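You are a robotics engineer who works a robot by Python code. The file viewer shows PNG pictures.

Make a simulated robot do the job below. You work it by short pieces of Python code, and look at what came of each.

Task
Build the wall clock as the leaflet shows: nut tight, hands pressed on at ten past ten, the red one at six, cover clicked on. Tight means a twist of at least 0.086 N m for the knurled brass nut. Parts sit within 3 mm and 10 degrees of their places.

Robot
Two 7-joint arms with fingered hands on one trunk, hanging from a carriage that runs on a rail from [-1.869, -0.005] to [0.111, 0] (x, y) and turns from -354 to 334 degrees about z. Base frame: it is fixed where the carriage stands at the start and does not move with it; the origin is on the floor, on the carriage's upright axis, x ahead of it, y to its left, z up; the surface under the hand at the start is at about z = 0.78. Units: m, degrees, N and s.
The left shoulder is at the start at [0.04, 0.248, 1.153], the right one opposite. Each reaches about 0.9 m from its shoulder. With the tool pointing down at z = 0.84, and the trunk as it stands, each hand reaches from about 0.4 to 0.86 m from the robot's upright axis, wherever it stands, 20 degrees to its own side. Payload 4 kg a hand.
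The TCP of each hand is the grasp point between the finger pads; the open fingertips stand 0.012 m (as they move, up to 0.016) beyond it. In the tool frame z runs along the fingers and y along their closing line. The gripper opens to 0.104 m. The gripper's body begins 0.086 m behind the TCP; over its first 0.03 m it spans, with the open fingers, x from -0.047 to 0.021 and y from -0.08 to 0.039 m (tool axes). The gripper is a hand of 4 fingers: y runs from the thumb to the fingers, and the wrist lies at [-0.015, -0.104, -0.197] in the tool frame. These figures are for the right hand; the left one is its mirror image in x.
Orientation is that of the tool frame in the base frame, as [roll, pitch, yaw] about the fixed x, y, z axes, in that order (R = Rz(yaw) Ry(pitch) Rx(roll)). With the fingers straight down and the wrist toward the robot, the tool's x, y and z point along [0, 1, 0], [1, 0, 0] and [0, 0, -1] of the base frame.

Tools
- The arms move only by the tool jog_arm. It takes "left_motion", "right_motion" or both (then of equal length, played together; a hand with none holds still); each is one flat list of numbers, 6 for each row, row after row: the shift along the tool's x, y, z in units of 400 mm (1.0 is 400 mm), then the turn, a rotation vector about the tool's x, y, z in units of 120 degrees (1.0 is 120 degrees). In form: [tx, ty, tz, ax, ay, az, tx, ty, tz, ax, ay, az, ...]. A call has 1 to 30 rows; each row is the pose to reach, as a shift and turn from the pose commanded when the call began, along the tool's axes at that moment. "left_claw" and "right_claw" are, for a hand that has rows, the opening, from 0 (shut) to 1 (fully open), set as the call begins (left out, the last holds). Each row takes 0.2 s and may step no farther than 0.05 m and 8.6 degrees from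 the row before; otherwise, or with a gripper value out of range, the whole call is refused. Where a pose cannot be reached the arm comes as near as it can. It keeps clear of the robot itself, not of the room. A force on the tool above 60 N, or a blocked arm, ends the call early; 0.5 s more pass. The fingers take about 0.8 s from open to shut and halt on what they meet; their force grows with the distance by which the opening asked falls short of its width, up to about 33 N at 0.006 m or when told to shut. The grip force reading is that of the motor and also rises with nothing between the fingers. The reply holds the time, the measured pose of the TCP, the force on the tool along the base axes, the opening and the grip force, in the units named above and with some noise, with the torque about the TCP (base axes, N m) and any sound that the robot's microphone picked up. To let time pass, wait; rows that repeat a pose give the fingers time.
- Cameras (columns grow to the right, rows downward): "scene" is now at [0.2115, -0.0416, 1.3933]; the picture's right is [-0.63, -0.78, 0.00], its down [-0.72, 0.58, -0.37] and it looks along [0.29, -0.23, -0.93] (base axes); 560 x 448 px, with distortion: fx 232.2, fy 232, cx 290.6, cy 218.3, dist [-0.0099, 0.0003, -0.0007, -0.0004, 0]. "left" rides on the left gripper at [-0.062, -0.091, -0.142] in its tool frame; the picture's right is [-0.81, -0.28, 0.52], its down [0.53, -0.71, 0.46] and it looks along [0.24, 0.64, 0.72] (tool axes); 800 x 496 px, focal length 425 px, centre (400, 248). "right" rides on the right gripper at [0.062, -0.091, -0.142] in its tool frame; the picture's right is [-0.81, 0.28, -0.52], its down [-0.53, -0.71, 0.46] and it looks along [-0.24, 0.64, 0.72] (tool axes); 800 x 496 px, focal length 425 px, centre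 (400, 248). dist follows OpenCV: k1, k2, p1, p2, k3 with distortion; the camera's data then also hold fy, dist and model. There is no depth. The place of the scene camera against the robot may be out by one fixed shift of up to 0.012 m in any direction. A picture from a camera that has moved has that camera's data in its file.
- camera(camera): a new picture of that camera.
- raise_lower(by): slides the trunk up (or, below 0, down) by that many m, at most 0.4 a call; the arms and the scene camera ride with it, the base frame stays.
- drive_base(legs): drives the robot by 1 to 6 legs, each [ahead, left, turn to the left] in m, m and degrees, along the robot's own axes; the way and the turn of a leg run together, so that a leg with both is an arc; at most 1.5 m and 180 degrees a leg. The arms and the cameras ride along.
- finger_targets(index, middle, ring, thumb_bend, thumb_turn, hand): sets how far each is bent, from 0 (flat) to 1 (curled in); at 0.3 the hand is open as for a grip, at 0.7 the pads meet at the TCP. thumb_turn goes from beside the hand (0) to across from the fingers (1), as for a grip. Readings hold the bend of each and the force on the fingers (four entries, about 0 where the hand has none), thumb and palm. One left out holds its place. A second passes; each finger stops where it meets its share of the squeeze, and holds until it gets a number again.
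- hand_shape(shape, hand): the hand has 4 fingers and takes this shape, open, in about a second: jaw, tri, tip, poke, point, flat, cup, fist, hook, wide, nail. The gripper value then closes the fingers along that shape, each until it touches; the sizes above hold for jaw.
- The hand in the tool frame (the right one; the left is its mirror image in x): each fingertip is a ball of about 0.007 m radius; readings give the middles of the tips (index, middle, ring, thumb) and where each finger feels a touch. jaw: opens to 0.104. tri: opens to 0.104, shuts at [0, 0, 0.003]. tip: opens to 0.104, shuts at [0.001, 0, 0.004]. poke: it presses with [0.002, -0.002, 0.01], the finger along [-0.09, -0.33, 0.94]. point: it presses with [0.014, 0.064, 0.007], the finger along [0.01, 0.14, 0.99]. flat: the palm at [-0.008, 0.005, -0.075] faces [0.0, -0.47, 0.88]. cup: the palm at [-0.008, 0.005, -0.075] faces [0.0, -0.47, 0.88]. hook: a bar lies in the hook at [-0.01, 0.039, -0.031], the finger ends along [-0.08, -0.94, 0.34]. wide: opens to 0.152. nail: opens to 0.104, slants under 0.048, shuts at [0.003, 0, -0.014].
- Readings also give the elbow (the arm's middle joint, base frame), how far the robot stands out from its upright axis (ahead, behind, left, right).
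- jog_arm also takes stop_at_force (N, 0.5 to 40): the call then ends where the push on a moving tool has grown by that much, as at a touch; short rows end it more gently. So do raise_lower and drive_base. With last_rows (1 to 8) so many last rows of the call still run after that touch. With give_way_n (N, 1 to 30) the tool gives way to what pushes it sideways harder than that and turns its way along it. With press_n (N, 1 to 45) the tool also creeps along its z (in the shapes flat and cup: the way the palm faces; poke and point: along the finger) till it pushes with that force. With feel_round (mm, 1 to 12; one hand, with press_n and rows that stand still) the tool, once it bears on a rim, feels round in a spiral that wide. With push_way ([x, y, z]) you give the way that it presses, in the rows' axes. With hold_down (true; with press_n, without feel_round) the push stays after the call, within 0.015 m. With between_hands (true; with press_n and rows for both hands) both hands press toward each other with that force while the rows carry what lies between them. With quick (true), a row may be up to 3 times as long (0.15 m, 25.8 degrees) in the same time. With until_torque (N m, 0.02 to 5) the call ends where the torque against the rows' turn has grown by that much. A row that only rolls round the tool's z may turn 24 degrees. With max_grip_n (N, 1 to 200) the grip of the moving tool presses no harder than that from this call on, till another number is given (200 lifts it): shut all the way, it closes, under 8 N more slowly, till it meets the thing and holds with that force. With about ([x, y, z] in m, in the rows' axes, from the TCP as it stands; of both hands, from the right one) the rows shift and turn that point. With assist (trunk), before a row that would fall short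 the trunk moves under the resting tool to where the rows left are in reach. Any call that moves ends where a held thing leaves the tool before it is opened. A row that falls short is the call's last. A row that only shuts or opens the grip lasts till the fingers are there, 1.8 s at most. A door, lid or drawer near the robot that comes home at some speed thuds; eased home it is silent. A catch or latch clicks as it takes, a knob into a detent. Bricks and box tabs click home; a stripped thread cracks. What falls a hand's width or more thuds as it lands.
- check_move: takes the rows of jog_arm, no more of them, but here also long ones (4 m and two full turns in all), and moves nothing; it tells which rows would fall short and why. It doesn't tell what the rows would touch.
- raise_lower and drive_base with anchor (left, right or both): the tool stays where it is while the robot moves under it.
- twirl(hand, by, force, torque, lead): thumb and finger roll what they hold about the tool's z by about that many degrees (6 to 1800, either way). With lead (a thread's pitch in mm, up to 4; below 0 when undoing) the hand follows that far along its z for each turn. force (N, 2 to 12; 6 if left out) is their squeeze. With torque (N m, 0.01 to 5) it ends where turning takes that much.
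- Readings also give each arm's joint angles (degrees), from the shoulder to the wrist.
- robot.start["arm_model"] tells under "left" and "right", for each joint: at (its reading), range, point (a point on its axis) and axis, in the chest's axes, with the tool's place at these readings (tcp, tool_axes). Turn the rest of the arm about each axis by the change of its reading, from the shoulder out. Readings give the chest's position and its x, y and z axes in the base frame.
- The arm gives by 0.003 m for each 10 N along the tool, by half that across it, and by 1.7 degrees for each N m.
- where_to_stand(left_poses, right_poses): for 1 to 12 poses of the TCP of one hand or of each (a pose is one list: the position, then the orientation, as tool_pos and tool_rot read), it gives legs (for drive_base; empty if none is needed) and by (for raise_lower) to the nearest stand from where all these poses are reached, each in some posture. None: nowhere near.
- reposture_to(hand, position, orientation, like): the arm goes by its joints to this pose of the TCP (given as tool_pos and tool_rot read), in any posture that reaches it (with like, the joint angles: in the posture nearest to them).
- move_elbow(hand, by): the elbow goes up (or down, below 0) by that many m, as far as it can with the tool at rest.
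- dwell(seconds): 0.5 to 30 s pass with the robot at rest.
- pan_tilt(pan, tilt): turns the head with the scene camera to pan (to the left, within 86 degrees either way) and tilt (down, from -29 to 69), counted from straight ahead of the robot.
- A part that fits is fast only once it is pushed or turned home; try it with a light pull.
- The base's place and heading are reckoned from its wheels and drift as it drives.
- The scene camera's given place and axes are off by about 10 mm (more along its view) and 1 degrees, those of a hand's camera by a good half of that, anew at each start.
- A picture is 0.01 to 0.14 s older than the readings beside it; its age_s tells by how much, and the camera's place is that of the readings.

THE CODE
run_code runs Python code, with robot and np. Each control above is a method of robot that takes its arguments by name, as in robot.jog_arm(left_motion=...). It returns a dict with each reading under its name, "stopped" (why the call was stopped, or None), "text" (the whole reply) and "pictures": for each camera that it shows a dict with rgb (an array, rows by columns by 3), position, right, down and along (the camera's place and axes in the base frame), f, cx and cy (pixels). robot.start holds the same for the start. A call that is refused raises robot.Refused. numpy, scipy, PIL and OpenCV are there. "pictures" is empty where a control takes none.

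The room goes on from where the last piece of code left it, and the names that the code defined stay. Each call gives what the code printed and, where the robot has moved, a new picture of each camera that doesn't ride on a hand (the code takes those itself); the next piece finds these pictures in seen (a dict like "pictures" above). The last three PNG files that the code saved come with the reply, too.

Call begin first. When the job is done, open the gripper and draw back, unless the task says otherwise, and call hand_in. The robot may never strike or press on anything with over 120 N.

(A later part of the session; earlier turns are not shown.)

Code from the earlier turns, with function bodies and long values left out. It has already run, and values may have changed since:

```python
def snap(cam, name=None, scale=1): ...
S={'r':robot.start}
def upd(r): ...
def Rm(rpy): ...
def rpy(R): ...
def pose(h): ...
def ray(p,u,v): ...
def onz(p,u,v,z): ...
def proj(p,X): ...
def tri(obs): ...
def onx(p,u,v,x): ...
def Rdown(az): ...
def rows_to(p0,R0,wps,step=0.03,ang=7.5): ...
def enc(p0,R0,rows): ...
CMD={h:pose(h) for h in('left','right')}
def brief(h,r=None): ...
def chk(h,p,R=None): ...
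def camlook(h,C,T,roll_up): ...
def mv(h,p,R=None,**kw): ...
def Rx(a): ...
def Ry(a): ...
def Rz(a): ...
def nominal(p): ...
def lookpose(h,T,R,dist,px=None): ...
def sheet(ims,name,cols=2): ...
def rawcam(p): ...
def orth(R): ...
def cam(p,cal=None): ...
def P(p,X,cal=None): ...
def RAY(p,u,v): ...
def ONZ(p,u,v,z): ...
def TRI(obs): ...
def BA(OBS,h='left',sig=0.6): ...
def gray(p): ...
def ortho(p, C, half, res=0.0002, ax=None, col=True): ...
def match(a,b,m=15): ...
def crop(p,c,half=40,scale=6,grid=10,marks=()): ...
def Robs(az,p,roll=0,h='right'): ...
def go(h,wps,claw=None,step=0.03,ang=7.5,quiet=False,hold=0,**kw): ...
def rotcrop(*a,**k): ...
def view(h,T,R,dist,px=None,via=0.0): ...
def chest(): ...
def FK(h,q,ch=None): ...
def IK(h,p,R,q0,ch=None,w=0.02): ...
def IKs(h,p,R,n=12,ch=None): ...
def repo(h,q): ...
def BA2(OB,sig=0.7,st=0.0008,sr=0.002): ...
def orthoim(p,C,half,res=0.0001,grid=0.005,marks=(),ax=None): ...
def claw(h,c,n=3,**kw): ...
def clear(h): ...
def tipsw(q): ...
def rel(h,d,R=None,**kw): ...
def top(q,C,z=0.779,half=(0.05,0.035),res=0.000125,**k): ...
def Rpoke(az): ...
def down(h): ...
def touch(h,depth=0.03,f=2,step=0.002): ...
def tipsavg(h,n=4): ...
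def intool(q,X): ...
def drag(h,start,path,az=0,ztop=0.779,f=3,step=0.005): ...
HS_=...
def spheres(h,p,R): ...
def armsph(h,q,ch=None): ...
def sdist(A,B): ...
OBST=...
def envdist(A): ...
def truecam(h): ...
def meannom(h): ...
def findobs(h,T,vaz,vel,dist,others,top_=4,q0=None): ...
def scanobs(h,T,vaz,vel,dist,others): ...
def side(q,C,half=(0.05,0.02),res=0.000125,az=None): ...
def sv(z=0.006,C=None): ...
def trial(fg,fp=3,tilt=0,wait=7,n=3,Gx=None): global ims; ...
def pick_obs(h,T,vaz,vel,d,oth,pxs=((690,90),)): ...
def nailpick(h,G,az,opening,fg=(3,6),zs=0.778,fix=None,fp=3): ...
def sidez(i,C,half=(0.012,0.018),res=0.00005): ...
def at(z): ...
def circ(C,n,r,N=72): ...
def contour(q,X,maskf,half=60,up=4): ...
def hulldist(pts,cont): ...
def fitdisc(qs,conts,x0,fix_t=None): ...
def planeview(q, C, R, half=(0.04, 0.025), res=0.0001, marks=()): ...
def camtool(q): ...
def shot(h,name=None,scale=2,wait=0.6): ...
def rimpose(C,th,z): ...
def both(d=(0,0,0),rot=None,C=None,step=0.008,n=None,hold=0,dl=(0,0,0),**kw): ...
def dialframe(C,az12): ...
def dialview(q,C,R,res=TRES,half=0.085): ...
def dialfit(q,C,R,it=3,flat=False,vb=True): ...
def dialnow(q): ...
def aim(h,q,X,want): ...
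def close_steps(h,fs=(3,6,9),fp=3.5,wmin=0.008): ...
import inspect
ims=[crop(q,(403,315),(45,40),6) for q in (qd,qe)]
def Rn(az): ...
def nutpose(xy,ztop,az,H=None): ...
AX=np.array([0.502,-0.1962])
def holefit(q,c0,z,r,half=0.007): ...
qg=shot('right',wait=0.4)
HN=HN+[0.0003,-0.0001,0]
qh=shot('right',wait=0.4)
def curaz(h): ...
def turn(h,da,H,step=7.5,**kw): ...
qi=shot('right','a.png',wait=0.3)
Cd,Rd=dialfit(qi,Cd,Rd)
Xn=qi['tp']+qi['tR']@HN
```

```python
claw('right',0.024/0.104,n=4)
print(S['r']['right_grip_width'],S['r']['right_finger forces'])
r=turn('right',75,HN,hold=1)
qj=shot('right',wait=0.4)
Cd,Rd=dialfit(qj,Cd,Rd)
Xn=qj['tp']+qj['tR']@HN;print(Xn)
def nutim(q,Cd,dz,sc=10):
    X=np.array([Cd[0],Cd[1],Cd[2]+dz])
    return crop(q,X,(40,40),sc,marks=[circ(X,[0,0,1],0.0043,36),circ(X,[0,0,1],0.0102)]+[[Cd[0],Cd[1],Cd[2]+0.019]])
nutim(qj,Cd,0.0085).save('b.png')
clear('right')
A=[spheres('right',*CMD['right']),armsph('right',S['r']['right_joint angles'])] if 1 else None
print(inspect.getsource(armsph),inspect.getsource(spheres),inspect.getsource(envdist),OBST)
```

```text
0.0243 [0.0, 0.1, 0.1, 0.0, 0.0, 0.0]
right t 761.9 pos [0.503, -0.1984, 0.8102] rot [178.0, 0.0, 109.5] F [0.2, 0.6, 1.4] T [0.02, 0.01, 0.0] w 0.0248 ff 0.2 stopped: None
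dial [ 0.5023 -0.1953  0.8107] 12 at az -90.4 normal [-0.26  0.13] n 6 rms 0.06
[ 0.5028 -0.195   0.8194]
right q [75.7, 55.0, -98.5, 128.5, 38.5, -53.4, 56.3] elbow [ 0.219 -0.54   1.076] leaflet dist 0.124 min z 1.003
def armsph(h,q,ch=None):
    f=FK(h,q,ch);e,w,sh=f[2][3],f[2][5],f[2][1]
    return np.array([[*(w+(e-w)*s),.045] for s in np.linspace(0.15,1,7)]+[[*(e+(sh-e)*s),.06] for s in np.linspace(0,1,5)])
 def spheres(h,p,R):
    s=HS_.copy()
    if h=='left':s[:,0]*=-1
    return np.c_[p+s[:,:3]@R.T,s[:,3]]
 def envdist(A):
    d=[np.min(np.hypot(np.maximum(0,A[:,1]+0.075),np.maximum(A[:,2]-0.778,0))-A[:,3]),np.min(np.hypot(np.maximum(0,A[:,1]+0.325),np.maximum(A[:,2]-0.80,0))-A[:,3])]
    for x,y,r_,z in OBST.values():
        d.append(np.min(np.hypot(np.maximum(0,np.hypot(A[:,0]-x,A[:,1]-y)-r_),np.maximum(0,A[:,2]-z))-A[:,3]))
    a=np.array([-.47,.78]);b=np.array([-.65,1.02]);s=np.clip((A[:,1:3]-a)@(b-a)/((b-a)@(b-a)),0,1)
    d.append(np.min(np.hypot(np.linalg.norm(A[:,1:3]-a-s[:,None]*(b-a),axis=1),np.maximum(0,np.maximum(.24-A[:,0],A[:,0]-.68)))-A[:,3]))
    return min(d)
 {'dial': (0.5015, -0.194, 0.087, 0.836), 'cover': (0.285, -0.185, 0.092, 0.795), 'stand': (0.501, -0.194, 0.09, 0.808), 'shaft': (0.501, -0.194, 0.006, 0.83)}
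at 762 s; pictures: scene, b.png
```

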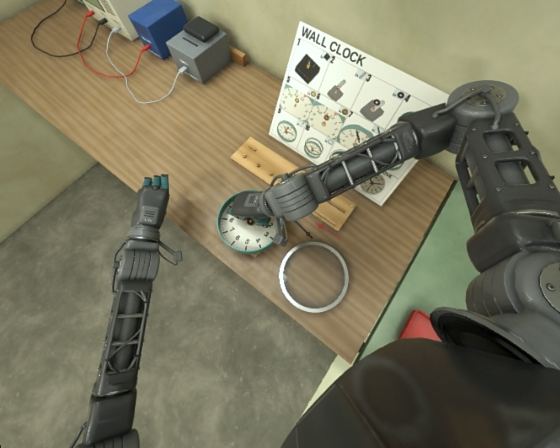

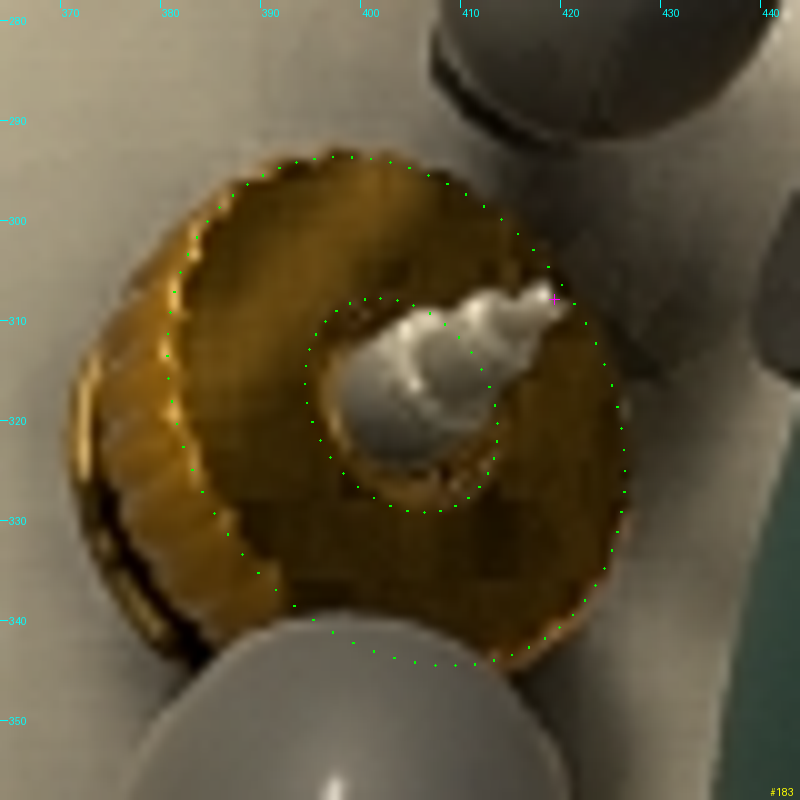

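```python
oth=[]
q0=np.array(S['r']['right_joint angles'])
for az in (-20,0,20,50,80):
    p,R=nutpose(AX,0.819,az);oth.append(spheres('right',p,R));qq,e=IK('right',p,R,q0,w=0.3);oth.append(armsph('right',qq));print(az,qq.round(0),round(e,1))
T=[0.5015,-0.195,0.816]
for vaz in (-80,-100,-120,-140,-160):
    for vel,d in ((20,0.16),(20,0.2)):
        print(vaz,vel,d,end=' ');pick_obs('left',T,vaz,vel,d,oth,pxs=((690,90),(690,400),(110,400),(400,420)))
```

```text
-20 [ 67.  43. -91. 129.  28. -90.  94.] 0.0
0 [ 54.  50. -78. 130.  27. -76.  68.] 0.0
20 [ 47.  53. -68. 128.  38. -63.  41.] 0.0
50 [ 46.  53. -63. 120.  67. -55.  -4.] 0.0
80 [ 52.  48. -64. 109.  92. -64. -45.] 0.0
-80 20 0.16 env 0.030 oth 0.027 [ 0.621 -0.145  0.832] [144. -14.  30.] cam [ 0.475 -0.047  0.871] [ 27.  32. -53. 112.  13. -31.  14.] 0.0
-80 20 0.2 env 0.047 oth 0.050 [ 0.614 -0.108  0.845] [144. -14.  30.] cam [ 0.469 -0.01   0.884] [ 23.  38. -48. 118.  18. -31.  11.] 0.0
-100 20 0.16 env 0.030 oth 0.028 [ 0.631 -0.189  0.831] [144. -14.  10.] cam [ 0.528 -0.047  0.871] [ 37.  28. -54.  97.  70. -26. -40.] 0.0
-100 20 0.2 env 0.047 oth 0.048 [ 0.637 -0.152  0.844] [144. -14.  10.] cam [ 0.534 -0.01   0.884] [ 32.  31. -46. 101.  74. -32. -45.] 0.0
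-120 20 0.16 env 0.031 oth 0.028 [ 0.625 -0.233  0.831] [144. -14. -10.] cam [ 0.577 -0.065  0.871] [ 58.  24. -76.  78. -51.  31.  92.] 0.0
-120 20 0.2 env 0.047 oth 0.048 [ 0.644 -0.201  0.845] [144. -14. -10.] cam [ 0.595 -0.032  0.884] [ 59.  28. -73.  79. -50.  35.  92.] 0.0
-140 20 0.16 env 0.033 oth 0.030 [ 0.439 -0.112  0.895] [-61. -34. 114.] cam [ 0.617 -0.098  0.871] [ 64.  29. -90.  82. -27.  89. -71.] 0.0
-140 20 0.2 env 0.047 oth 0.048 [ 0.466 -0.082  0.9  ] [-62. -30. 114.] cam [ 0.645 -0.074  0.884] [ 68.  31. -93.  78. -26.  94. -78.] 0.0
-160 20 0.16 env 0.032 oth 0.034 [ 0.472 -0.09   0.887] [-62. -30.  94.] cam [ 0.643 -0.144  0.871] [  75.   12. -106.   56.  -24.  114.  -90.] 0.1
-160 20 0.2 env 0.052 oth 0.051 [ 0.506 -0.091  0.918] [-59. -39.  95.] cam [ 0.678 -0.131  0.884] [  88.    8. -129.   54.   -1.  115.  -90.] 6.1
at 762 s; pictures: none, as the robot has not moved
```

```python
pL,RL=pick_obs('left',T,-80,20,0.2,oth,pxs=((690,90),))
p0,R0=CMD['left']
go('left',[(p0+[0,0.02,0.03],R0),(pL+[0.03,0.03,0.03],RL),(pL,RL)],step=0.02)
ql=shot('left','a.png')
Cl,Rl=dialfit(ql,Cd,Rd)
sidez(ql,[0.5015,-0.195,0.818],(0.02,0.014),0.00004).save('b.png')
```

```text
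env 0.047 oth 0.050 [ 0.614 -0.108  0.845] [144. -14.  30.] cam [ 0.469 -0.01   0.884] [ 23.  38. -48. 118.  18. -31.  11.] 0.0
left t 765.0 pos [0.6141, -0.1063, 0.8454] rot [144.1, -14.3, 30.6] F [0.2, 0.8, 0.4] T [-0.01, 0.0, 0.01] w 0.0116 ff 0.1 stopped: None
few 1
at 766 s; pictures: scene, a.png, b.png
```

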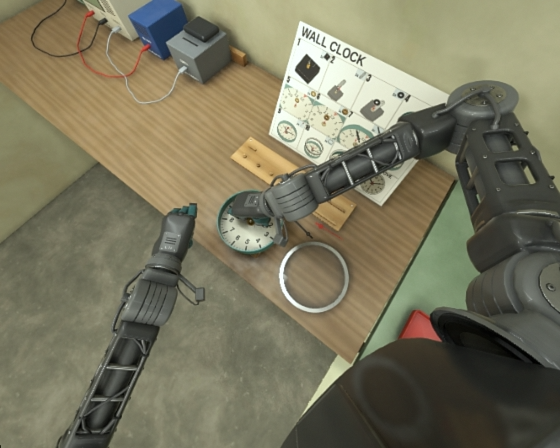

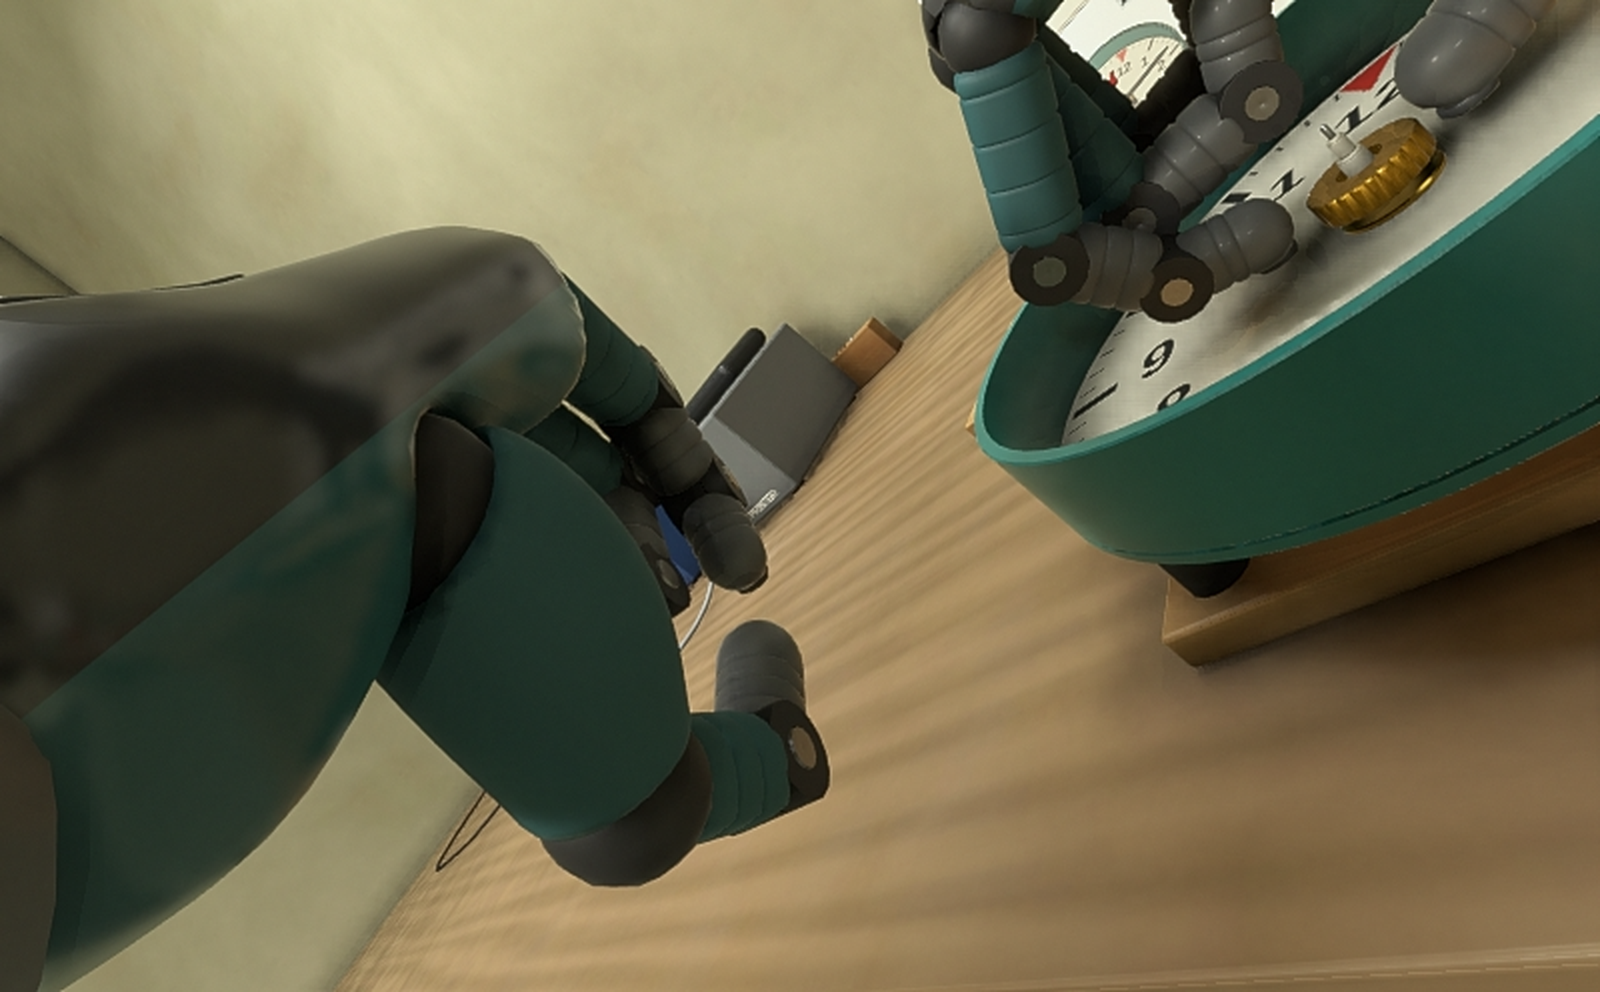

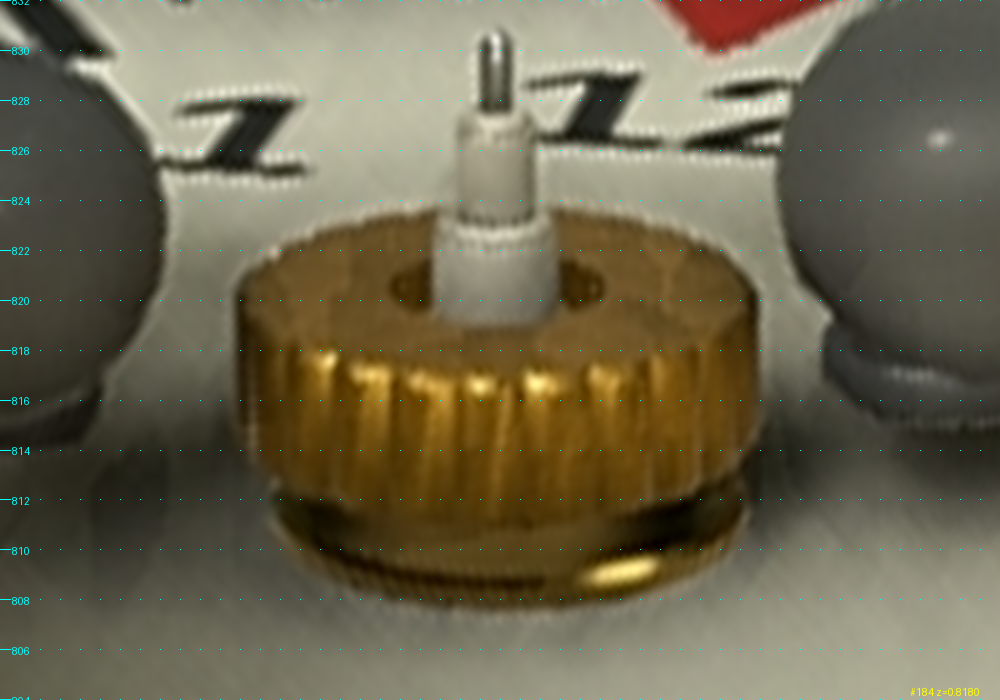

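```python
def sn(): 
    q=shot('left',wait=0.3);ims.append(sidez(q,[0.5015,-0.195,0.818],(0.02,0.013),0.00007));return q
ims=[];sn()
r=go('right',[CMD['right']],claw=0.0,hold=6,max_grip_n=6);print(r['right_finger forces'])
sn()
r=upd(robot.twirl(hand='right',by=180,force=6,torque=0.06,lead=0.75));print(r['text'])
CMD['right']=pose('right')
sn()
sheet(ims,'a.png',2)
```

```text
right t 768.1 pos [0.5041, -0.1962, 0.8102] rot [177.9, -0.1, 109.5] F [-0.3, -0.4, 3.6] T [0.0, -0.04, 0.02] w 0.0147 ff 5.0 stopped: None
[5.3, 0.0, 0.0, 0.0, 6.0, 0.0]
t: 781.4
left_tool_pos: [0.614, -0.1062, 0.8455]
left_tool_rot: [144.1, -14.2, 30.5]
left_contact_force: [0.5, 0.7, 0.3]
left_ft_torque: [0.01, 0.0, -0.01]
left_grip_width: 0.0116
left_finger_force: 0.0
left_shape: nail
left_bend: [0.74, 0.93, 0.95, 0.5, 1.0]
left_finger forces: [0.0, 0.0, 0.1, 0.0, 0.1, 0.1]
left_fingertips: [[-0.0033, 0.0126, -0.014], [0.0094, -0.0037, -0.0467], [0.0256, -0.0071, -0.0554], [-0.0012, -0.013, -0.0148]]
left_joint angles: [29.7, 42.0, -55.4, 118.4, 11.6, -30.0, 23.1]
left_elbow: [0.3822, 0.391, 0.918]
right_tool_pos: [0.5044, -0.1968, 0.8083]
right_tool_rot: [177.9, 0.0, 109.5]
right_contact_force: [1.1, 0.8, -0.5]
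right_ft_torque: [-0.05, 0.01, 0.0]
right_grip_width: 0.0226
right_finger_force: 0.0
right_shape: nail
right_bend: [0.72, 0.93, 0.95, 0.5, 1.0]
right_finger forces: [0.0, 0.1, 0.1, 0.0, 0.1, 0.0]
right_fingertips: [[0.0078, 0.0194, -0.0131], [-0.0086, -0.0033, -0.0487], [-0.0247, -0.0063, -0.0555], [-0.0026, -0.0188, -0.0154]]
right_joint angles: [75.6, 55.1, -98.6, 128.6, 38.3, -53.4, 56.4]
right_elbow: [0.2196, -0.5395, 1.0764]
trunk travel left (down, up): [-0.257, 0.506]
robot x, y, heading: [0.0979, 0.0018, -13.4]
stands out: [0.553, 0.094, 0.525, 0.566]
chest position: [0.0983, -0.0001, 1.1328]
chest axes: [[0.9723, -0.2338, 0.0], [0.2338, 0.9723, 0.0], [0.0, 0.0, 1.0]]
head pan, tilt: [-39.0, 68.5]
fingers rolled: 179.0
strokes: 6
at 782 s; pictures: scene, a.png
```

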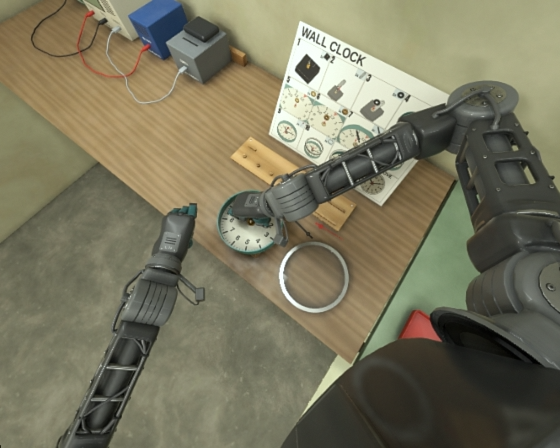

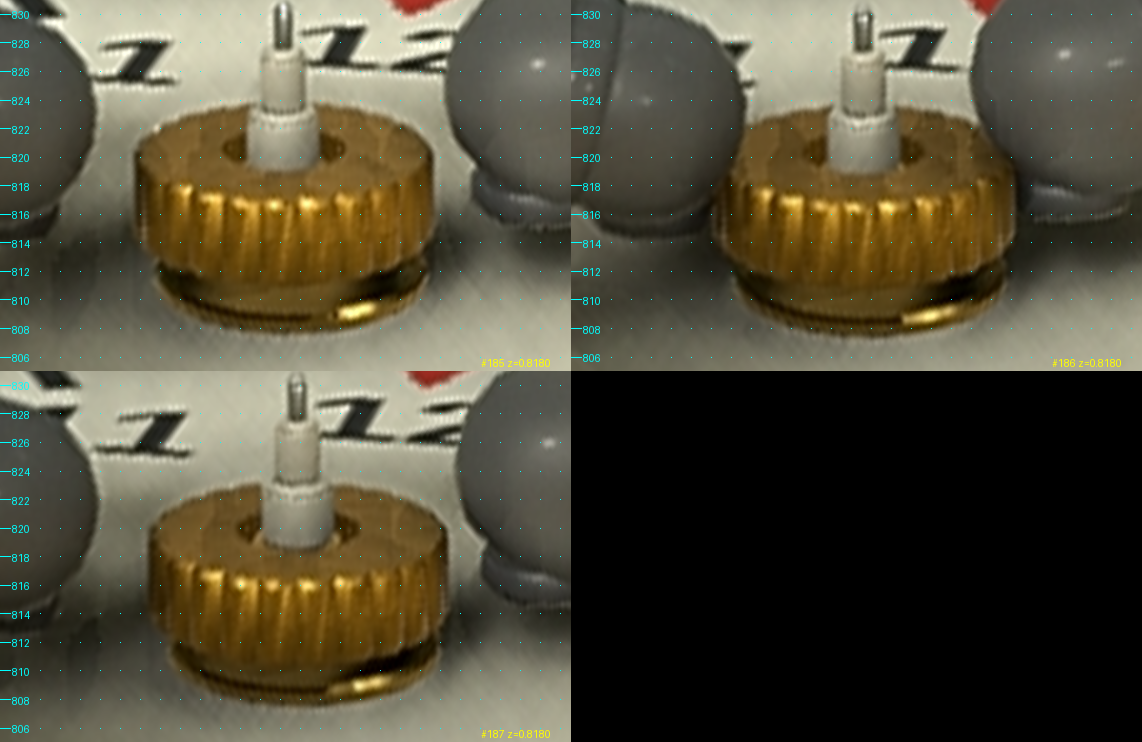

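```python
def tw(**k):
    r=upd(robot.twirl(hand='right',**k));CMD['right']=pose('right')
    print([l for l in r['text'].split('\n') if not any(l.startswith(k) for k in('t:','left_','right_','trunk travel','robot x','stands out','chest','head pan'))]);brief('right');return r
ims=ims[-1:]
tw(by=270,force=6,torque=0.06,lead=0.6);sn()
tw(by=270,force=6,torque=0.06,lead=0.6);sn()
sheet(ims,'a.png',2)
qk=shot('right');Cd,Rd=dialfit(qk,Cd,Rd)
```

```text
['fingers rolled: 270.0', 'strokes: 8']
right t 800.5 pos [0.5039, -0.1983, 0.8083] rot [177.9, 0.0, 109.5] F [0.3, 0.2, -0.7] T [0.0, 0.05, -0.01] w 0.0212 ff 0.0 stopped: None
['fingers rolled: 268.0', 'strokes: 8']
right t 819.5 pos [0.5039, -0.1983, 0.8081] rot [177.9, 0.0, 109.5] F [0.4, 0.1, 1.0] T [0.0, -0.01, 0.01] w 0.022 ff 0.0 stopped: None
dial [ 0.5024 -0.1954  0.809 ] 12 at az -94.0 normal [-0.35  0.14] n 6 rms 0.10
at 821 s; pictures: scene, a.png
```

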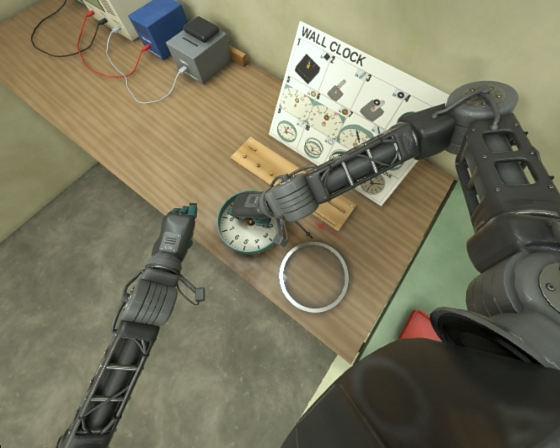

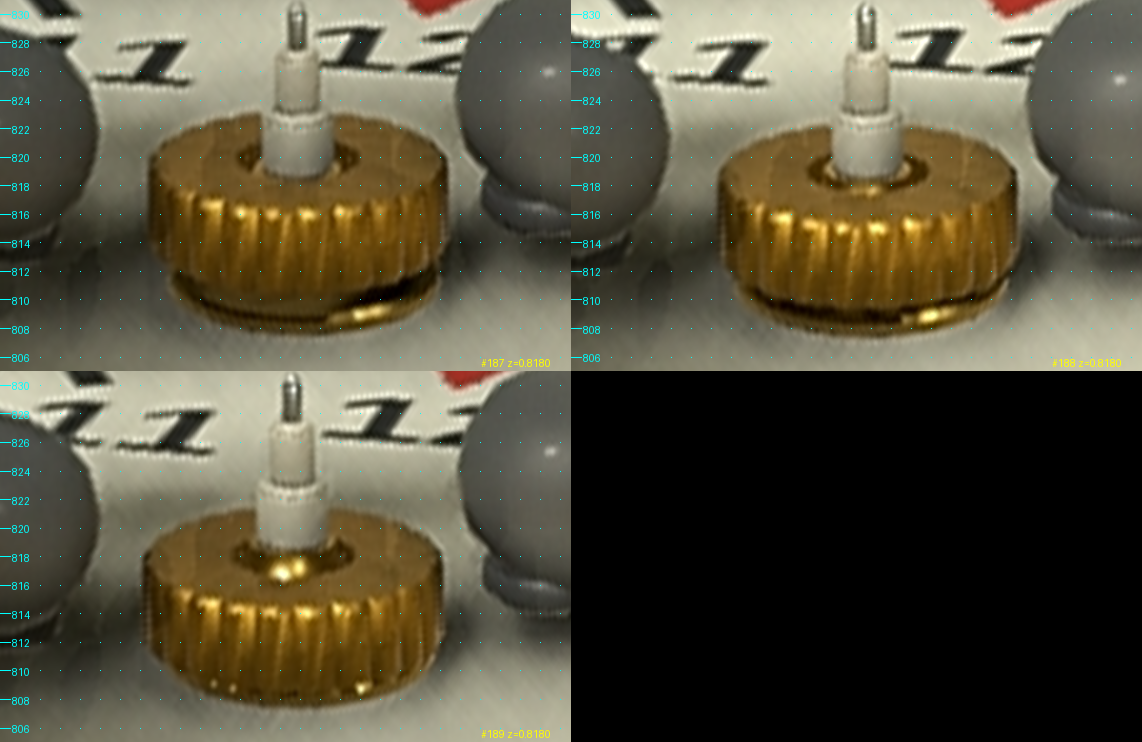

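```python
print(HS_)
AR=np.r_[spheres('right',*CMD['right']),armsph('right',S['r']['right_joint angles'])]
AR2=[np.r_[spheres('right',*nutpose(AX,0.817,az))] for az in (-5,45)]
q0=np.array(S['r']['left_joint angles'])
C=np.array([0.5015,-0.195])
for th in (40,60,80,100,120):
  for tilt in (0,-20,20):
    u=np.array([np.cos(np.radians(th)),np.sin(np.radians(th)),0])
    R=Rdown(th+180)@Ry(tilt);p=np.r_[C,0]+0.08375*u+[0,0,0.829]
    A=spheres('left',p,R);qq,e=IK('left',p,R,q0,w=0.3)
    print(th,tilt,'d %.3f'%sdist(A,AR),['%.3f'%sdist(A,a) for a in AR2],qq.round(0),round(e,1))
```

```text
[[ 0.002  0.02  -0.014  0.009]
 [ 0.003  0.045 -0.02   0.009]
 [ 0.005  0.058 -0.045  0.011]
 [ 0.008  0.04  -0.075  0.016]
 [ 0.002 -0.02  -0.015  0.009]
 [ 0.002 -0.045 -0.02   0.009]
 [ 0.    -0.056 -0.05   0.013]
 [ 0.    -0.045 -0.09   0.024]
 [-0.012  0.04  -0.045  0.012]
 [-0.03   0.04  -0.05   0.012]
 [-0.02   0.    -0.047  0.016]
 [-0.025  0.025 -0.085  0.022]
 [-0.012  0.    -0.1    0.033]
 [-0.013 -0.045 -0.135  0.036]
 [-0.014 -0.075 -0.165  0.04 ]
 [-0.015 -0.104 -0.197  0.05 ]
 [ 0.062 -0.095 -0.15   0.025]
 [ 0.035 -0.1   -0.17   0.02 ]]
40 0 d -0.015 ['-0.013', '-0.011'] [ 70.  18. -77.  77. 105. -79. -74.] 0.0
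40 -20 d -0.011 ['-0.011', '-0.016'] [ 75.   4. -84.  52. 115. -95. -73.] 0.1
40 20 d -0.021 ['-0.009', '-0.017'] [ 60.  28. -69.  94.  93. -67. -78.] 0.0
60 0 d -0.013 ['-0.004', '-0.015'] [ 64.  28. -73.  94.  94. -69. -49.] 0.0
60 -20 d -0.010 ['-0.001', '-0.010'] [ 68.  19. -77.  75. 109. -82. -50.] 0.0
60 20 d -0.012 ['0.005', '-0.020'] [ 56.  35. -69. 109.  75. -58. -49.] 0.0
80 0 d -0.006 ['0.010', '-0.012'] [ 60.  35. -73. 109.  78. -62. -20.] 0.0
80 -20 d -0.005 ['0.008', '-0.011'] [ 60.  30. -71.  94.  98. -70. -26.] 0.0
80 20 d 0.001 ['0.013', '-0.015'] [ 53.  38. -72. 121.  51. -59. -14.] 0.0
100 0 d 0.007 ['0.009', '-0.009'] [ 58.  37. -75. 121.  57. -61.  13.] 0.0
100 -20 d 0.006 ['0.012', '-0.008'] [ 54.  37. -69. 110.  81. -60.   3.] 0.0
100 20 d 0.014 ['-0.002', '-0.002'] [ 57.  34. -81. 128.  32. -70.  20.] 0.0
120 0 d 0.009 ['-0.001', '0.003'] [ 62.  34. -83. 127.  39. -70.  47.] 0.0
120 -20 d 0.012 ['0.011', '0.003'] [ 50.  39. -71. 122.  57. -58.  37.] 0.0
120 20 d 0.001 ['-0.032', '0.011'] [ 74.  24. -98. 128.  28. -84.  56.] 0.0
at 821 s; pictures: none, as the robot has not moved
```

```python
res=[]
ARs=[np.r_[spheres('right',*nutpose(AX,0.817,az))] for az in (20,5,-10)]+[armsph('right',S['r']['right_joint angles'])]
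for th in (70,80,90,100,110,120):
  for tilt in (-45,-30,-15,0,15,30,45):
    for lean in (0,10,20):
      u=np.array([np.cos(np.radians(th)),np.sin(np.radians(th)),0])
      R=Rdown(th+180)@Rx(-lean)@Ry(tilt);p=np.r_[C,0]+0.08375*u+[0,0,0.829]
      A=spheres('left',p,R);d=min(sdist(A,a) for a in ARs)
      res.append((d,th,tilt,lean,(R@[-0.015,-0.104,-0.197])@u,p,R))
for ln in (0,10,20):
  for x in sorted([x for x in res if x[3]==ln],key=lambda x:-x[0])[:4]:
    qq,e=IK('left',x[5],x[6],q0,w=0.3);print('%.3f'%x[0],x[1:4],'%.3f'%x[4],qq.round(0),round(e,1),'%.3f'%sdist(armsph('left',qq),AR))
```

```text
0.016 (70, 45, 0) 0.104 [ 32.  38. -60. 127.  29. -52. -36.] 0.0 0.186
0.011 (120, -30, 0) 0.104 [ 45.  40. -65. 119.  67. -54.  30.] 0.0 0.202
0.010 (110, -15, 0) 0.104 [ 54.  38. -72. 119.  64. -59.  22.] 0.0 0.188
0.009 (120, -15, 0) 0.104 [ 53.  38. -74. 124.  52. -61.  40.] 0.0 0.175
0.018 (70, 45, 10) 0.125 [ 24.  39. -54. 126.  34. -41. -40.] 0.0 0.207
0.015 (120, -30, 10) 0.133 [ 34.  41. -58. 122.  63. -47.  22.] 0.0 0.215
0.012 (80, 45, 10) 0.125 [ 20.  37. -56. 131.  13. -48. -24.] 0.0 0.191
0.012 (80, 30, 10) 0.131 [ 34.  40. -60. 127.  36. -51. -20.] 0.0 0.196
0.021 (120, -30, 20) 0.159 [ 24.  42. -51. 123.  63. -39.  11.] 0.0 0.229
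0.021 (70, 45, 20) 0.142 [ 19.  41. -51. 125.  41. -29. -44.] 0.0 0.227
0.020 (70, 30, 20) 0.154 [ 28.  41. -52. 120.  64. -39. -49.] 0.0 0.231
0.019 (100, -15, 20) 0.164 [ 32.  40. -52. 117.  76. -48. -14.] 0.0 0.233
at 821 s; pictures: none, as the robot has not moved
```

```python
th=68;u=np.array([np.cos(np.radians(th)),np.sin(np.radians(th)),0])
RH=Rdown(th+180)@Rx(-10)@Ry(45);pH=np.r_[C,0]+0.08375*u+[0,0,0.829]
upd(robot.hand_shape(shape='tip',hand='left'))
claw('left',0.024/0.104,max_grip_n=6)
print(S['r']['left_fingertips'],S['r']['left_grip_width'])
TIPL=(np.array(S['r']['left_fingertips'][0])+np.array(S['r']['left_fingertips'][3]))/2;print(TIPL)
pH=pH-RH@TIPL
p0,R0=CMD['left']
go('left',[(p0+[0,0.02,0.04],R0),(pH+0.03*u+[0,0,0.04],RH),(pH+[0,0,0.022],RH)],step=0.015)
ql=shot('left','a.png');qr=shot('right','b.png')
print(tipsw(ql),[np.hypot(*(t[:2]-C)) for t in tipsw(ql)])
Cl,Rl=dialfit(ql,Cd,Rd)
```

```text
[[-0.0006, 0.0193, 0.0037], [0.0076, -0.0033, -0.0476], [0.0256, -0.0071, -0.0554], [0.0, -0.0192, 0.0025]] 0.0242
[-0.0003  0.0001  0.0031]
left t 826.8 pos [0.5314, -0.1136, 0.8531] rot [165.7, -43.8, -11.3] F [-0.5, 0.0, -0.1] T [0.0, 0.03, 0.01] w 0.0243 ff 0.0 stopped: None
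[array([ 0.5259, -0.1323,  0.854 ]), array([ 0.5395, -0.0966,  0.8484])] [np.float64(0.06731258159452684), np.float64(0.10542330209454036)]
few 0
at 828 s; pictures: scene, a.png, b.png
```

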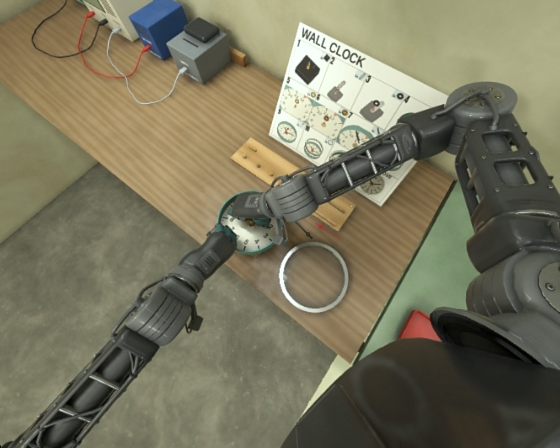

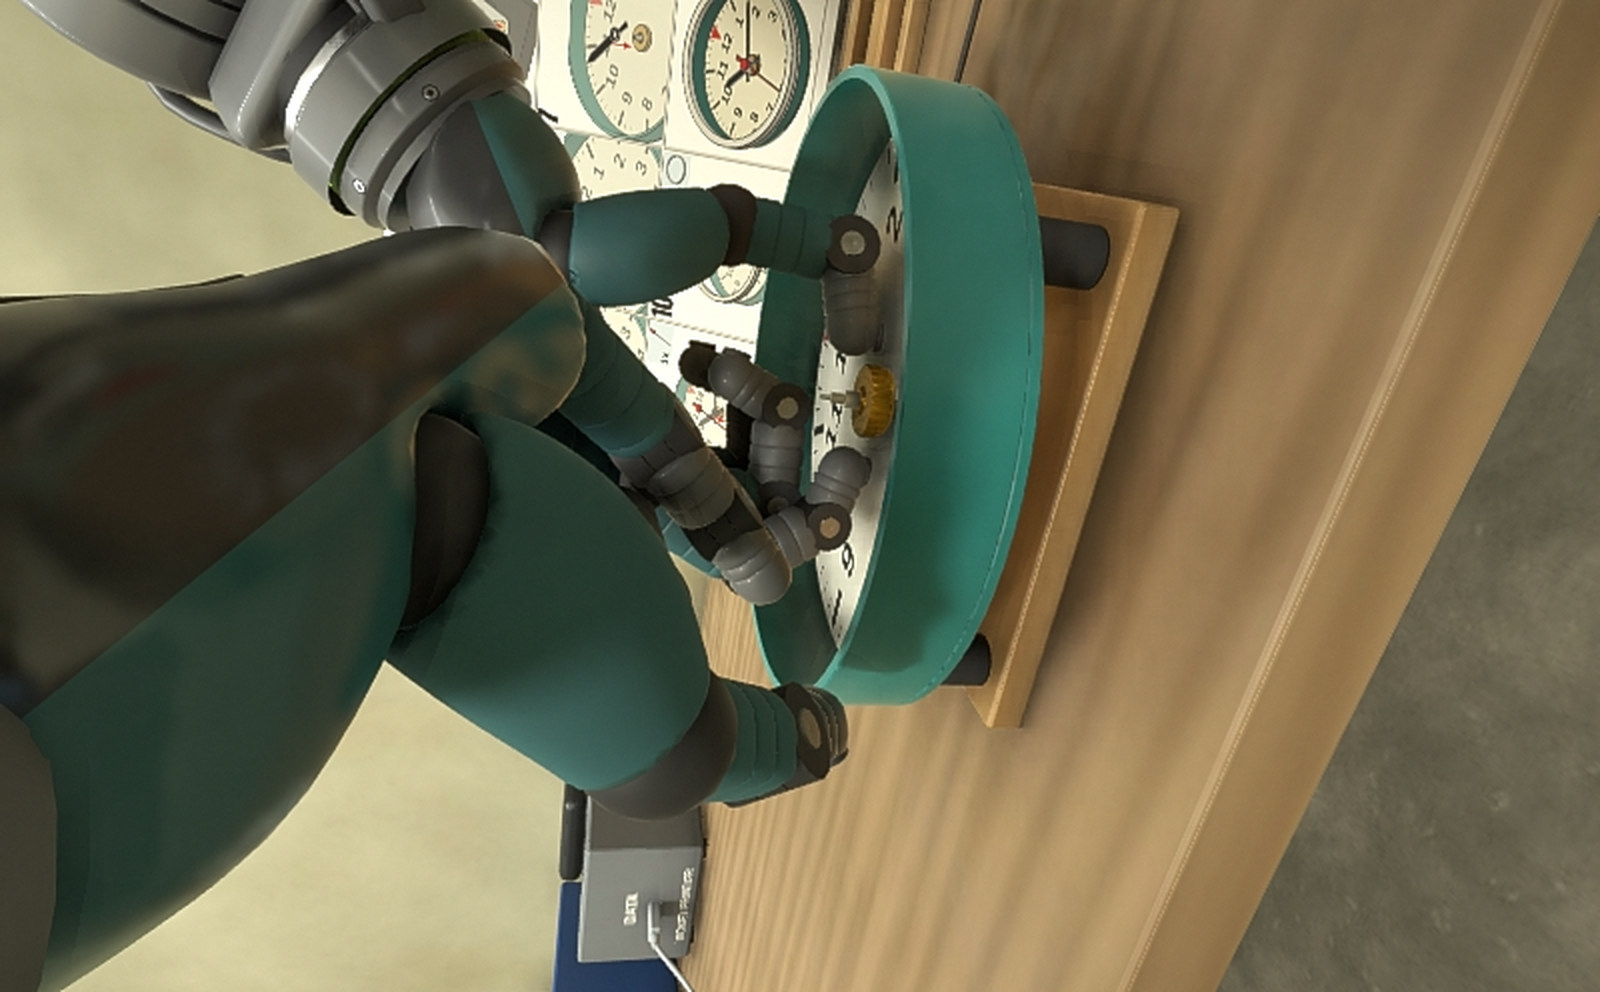

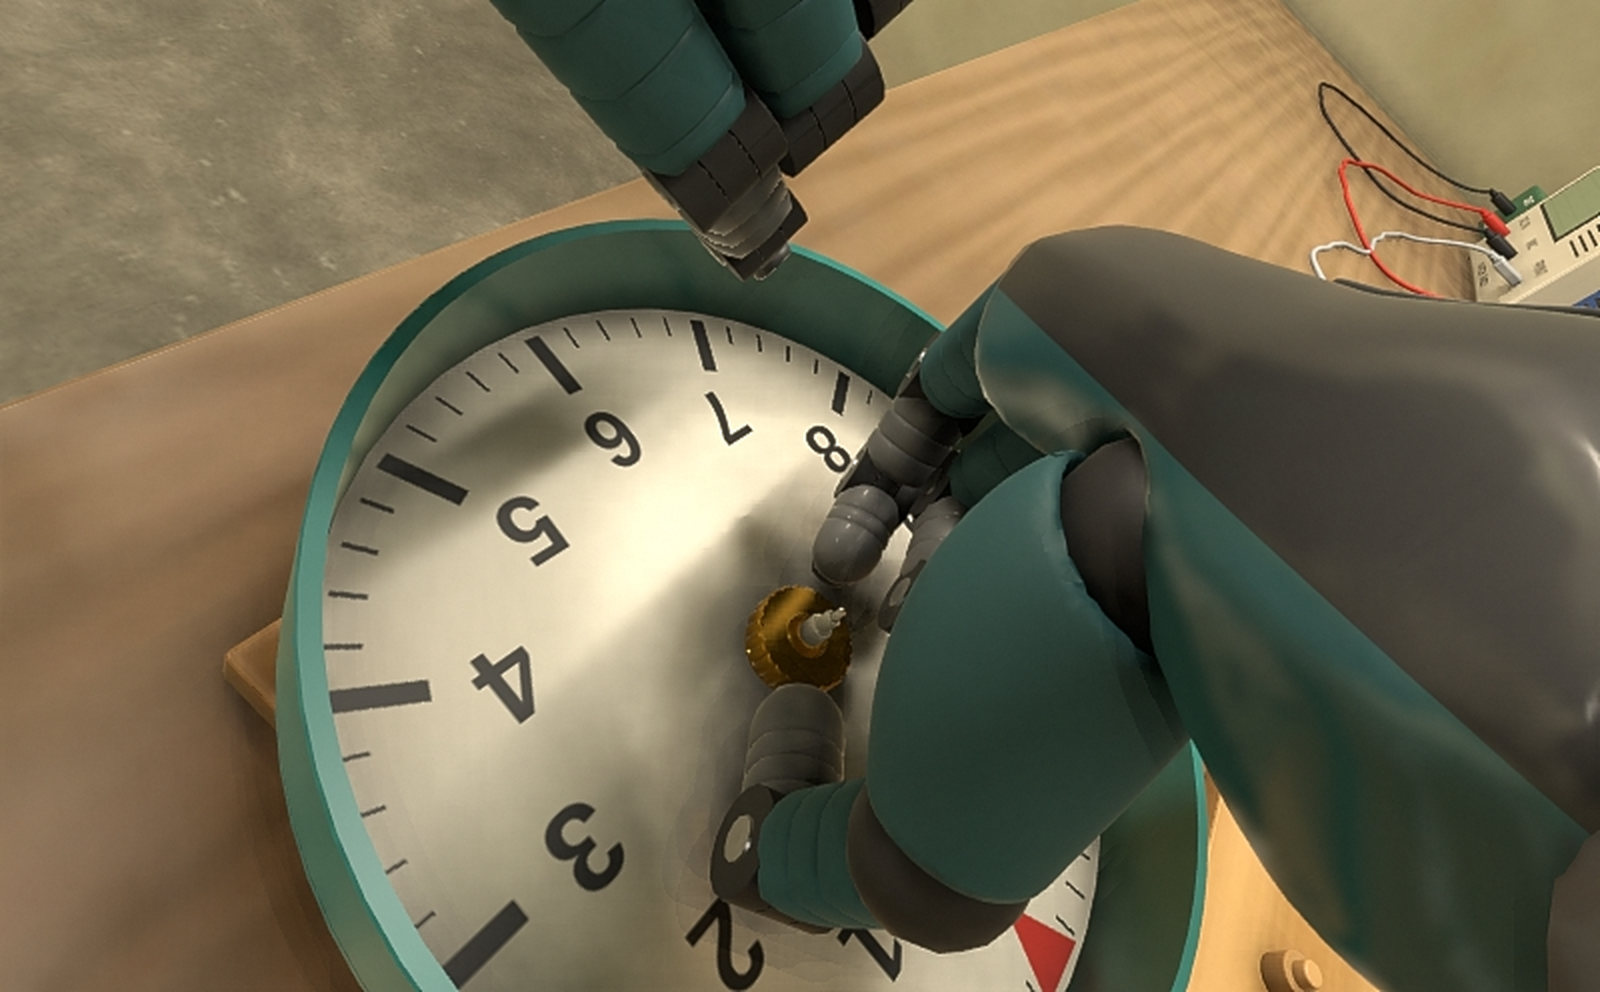

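```python
rel('left',-0.001*u+[0,0,-0.022],step=0.004,stop_at_force=3)
ql=shot('left')
Cr=np.r_[C,0.8355]
crop(ql,(420,310),(110,90),5,marks=[circ(Cr,[0,0,1],0.085,240),circ(Cr,[0,0,1],0.0825,240)]+list(tipsw(ql))).save('a.png')
print(tipsw(ql),[np.hypot(*(t[:2]-C)) for t in tipsw(ql)])
qr=shot('right')
Cd,Rd=dialfit(qr,Cd,Rd)
crop(qr,(370,130),(110,90),5,marks=[circ(Cd+[0,0,0.025],[0,0,1],0.085,240),circ(Cd+[0,0,0.025],[0,0,1],0.0825,240)]+list(tipsw(ql))).save('b.png')
```

```text
left t 829.7 pos [0.531, -0.1159, 0.8306] rot [165.6, -43.9, -11.4] F [0.6, -0.1, 1.1] T [0.01, 0.0, -0.01] w 0.0243 ff 0.1 stopped: None
[array([ 0.5262, -0.1347,  0.8315]), array([ 0.5397, -0.099 ,  0.8259])] [np.float64(0.06517959179659155), np.float64(0.1032886866729751)]
dial [ 0.5024 -0.1954  0.809 ] 12 at az -94.0 normal [-0.37  0.11] n 6 rms 0.11
at 831 s; pictures: scene, a.png, b.png
```

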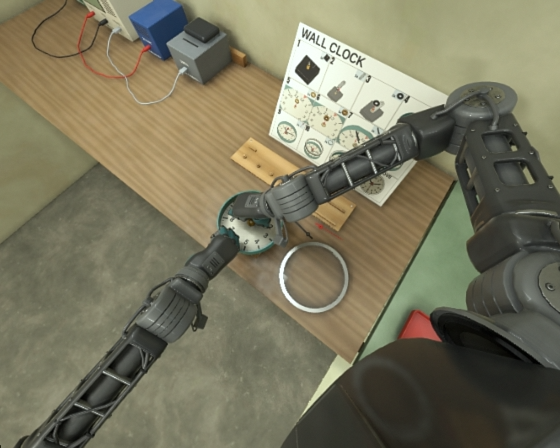

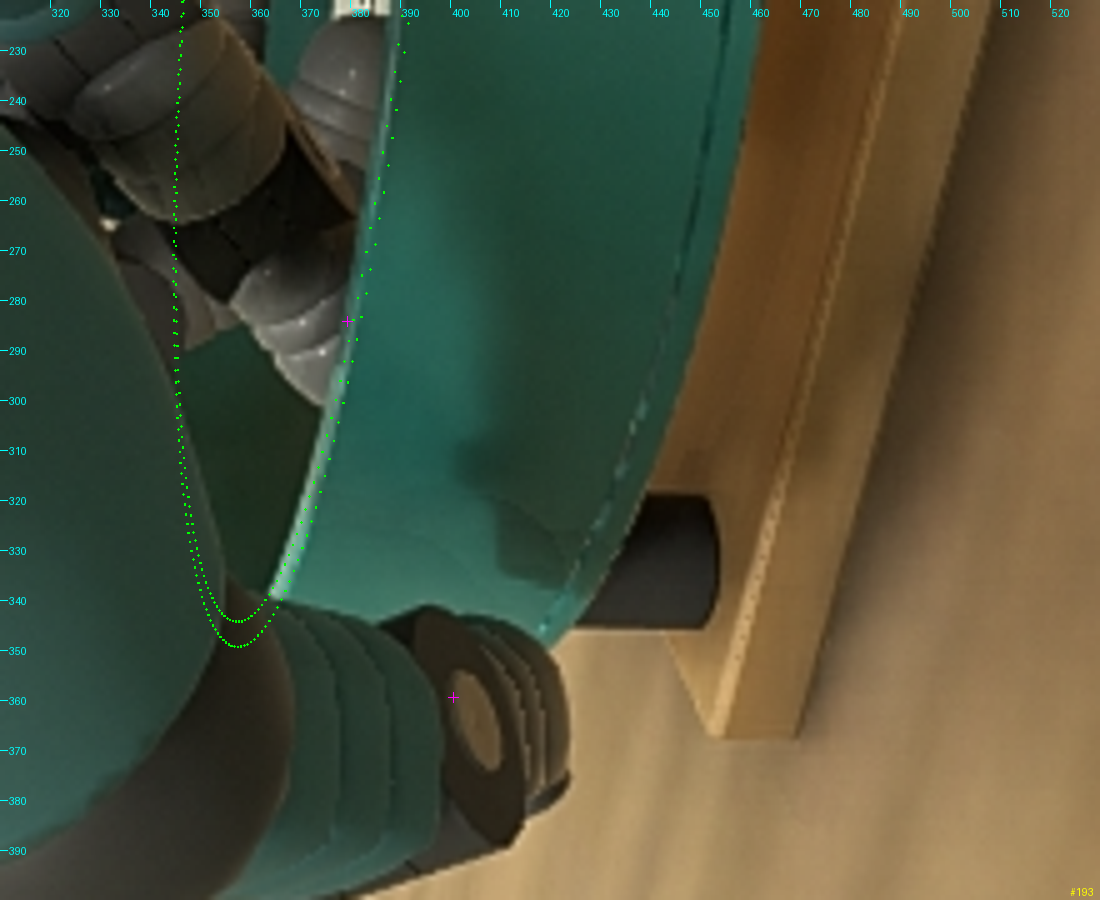

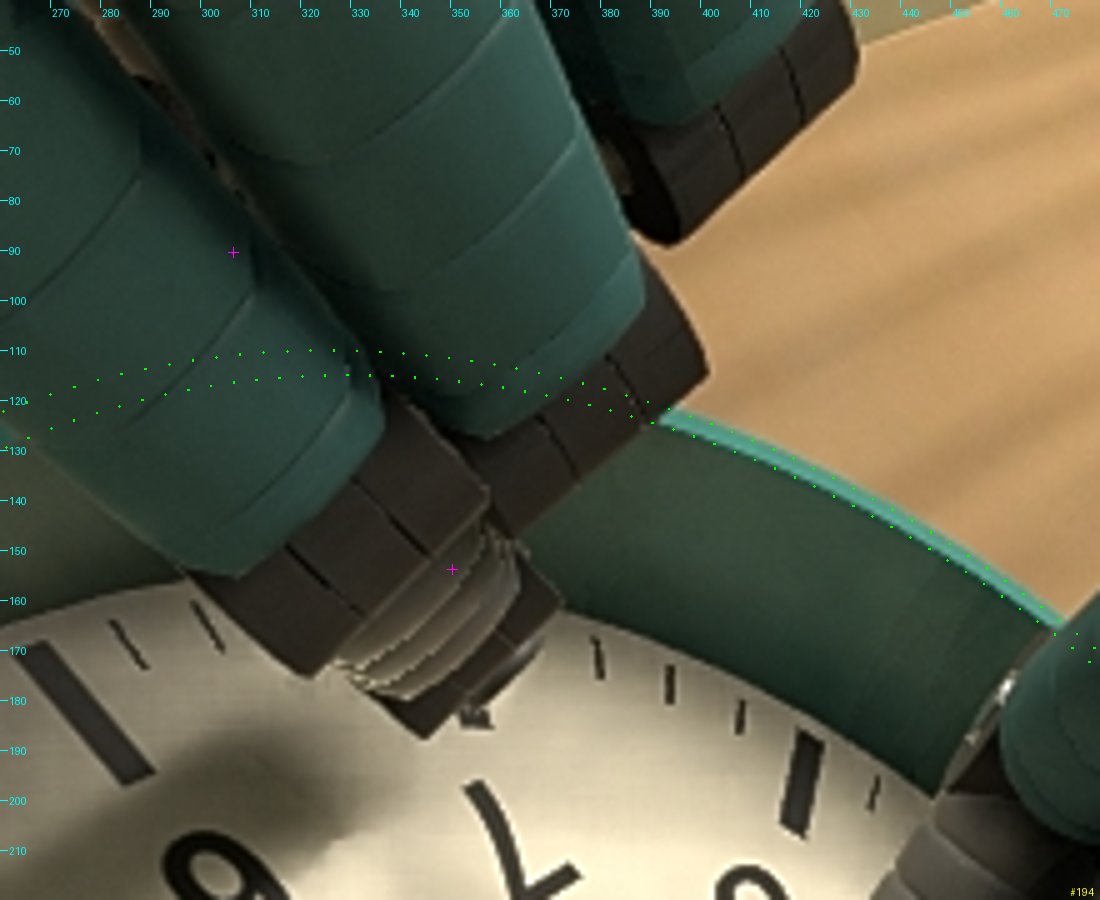

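```python
rel('right',[0,0,0.0012],quiet=True)
rel('left',[0,0,-0.001],quiet=True)
claw('left',0.008/0.104,n=4,max_grip_n=5)
r=go('left',[CMD['left']],claw=0.0,hold=6,max_grip_n=6);print(r['left_finger forces'])
qr=shot('right',wait=0.3);Cd,Rd=dialfit(qr,Cd,Rd)
def turn_about(h,da,Cw,n=4,**kw):
    p,R=CMD[h];Cw=np.r_[Cw[:2],0];w=[(Cw+Rz(da*k/n)@(p-Cw),Rz(da*k/n)@R) for k in range(1,n+1)]
    return go(h,w,**kw)
r=turn_about('left',4.2,C,hold=2)
qr=shot('right','a.png',wait=0.3);Cd,Rd=dialfit(qr,Cd,Rd)
```

```text
left t 835.9 pos [0.53, -0.1147, 0.83] rot [165.7, -43.8, -11.3] F [-0.5, -1.5, 0.5] T [0.0, 0.04, 0.03] w 0.0 ff 5.6 stopped: None
[3.8, 0.1, 0.1, 0.0, 2.8, 0.1]
few 0
left t 839.1 pos [0.5256, -0.1161, 0.8297] rot [166.3, -43.8, -7.7] F [-0.6, -3.0, 0.2] T [-0.03, 0.1, 0.0] w 0.0 ff 5.6 stopped: None
few 0
at 840 s; pictures: scene, a.png
```

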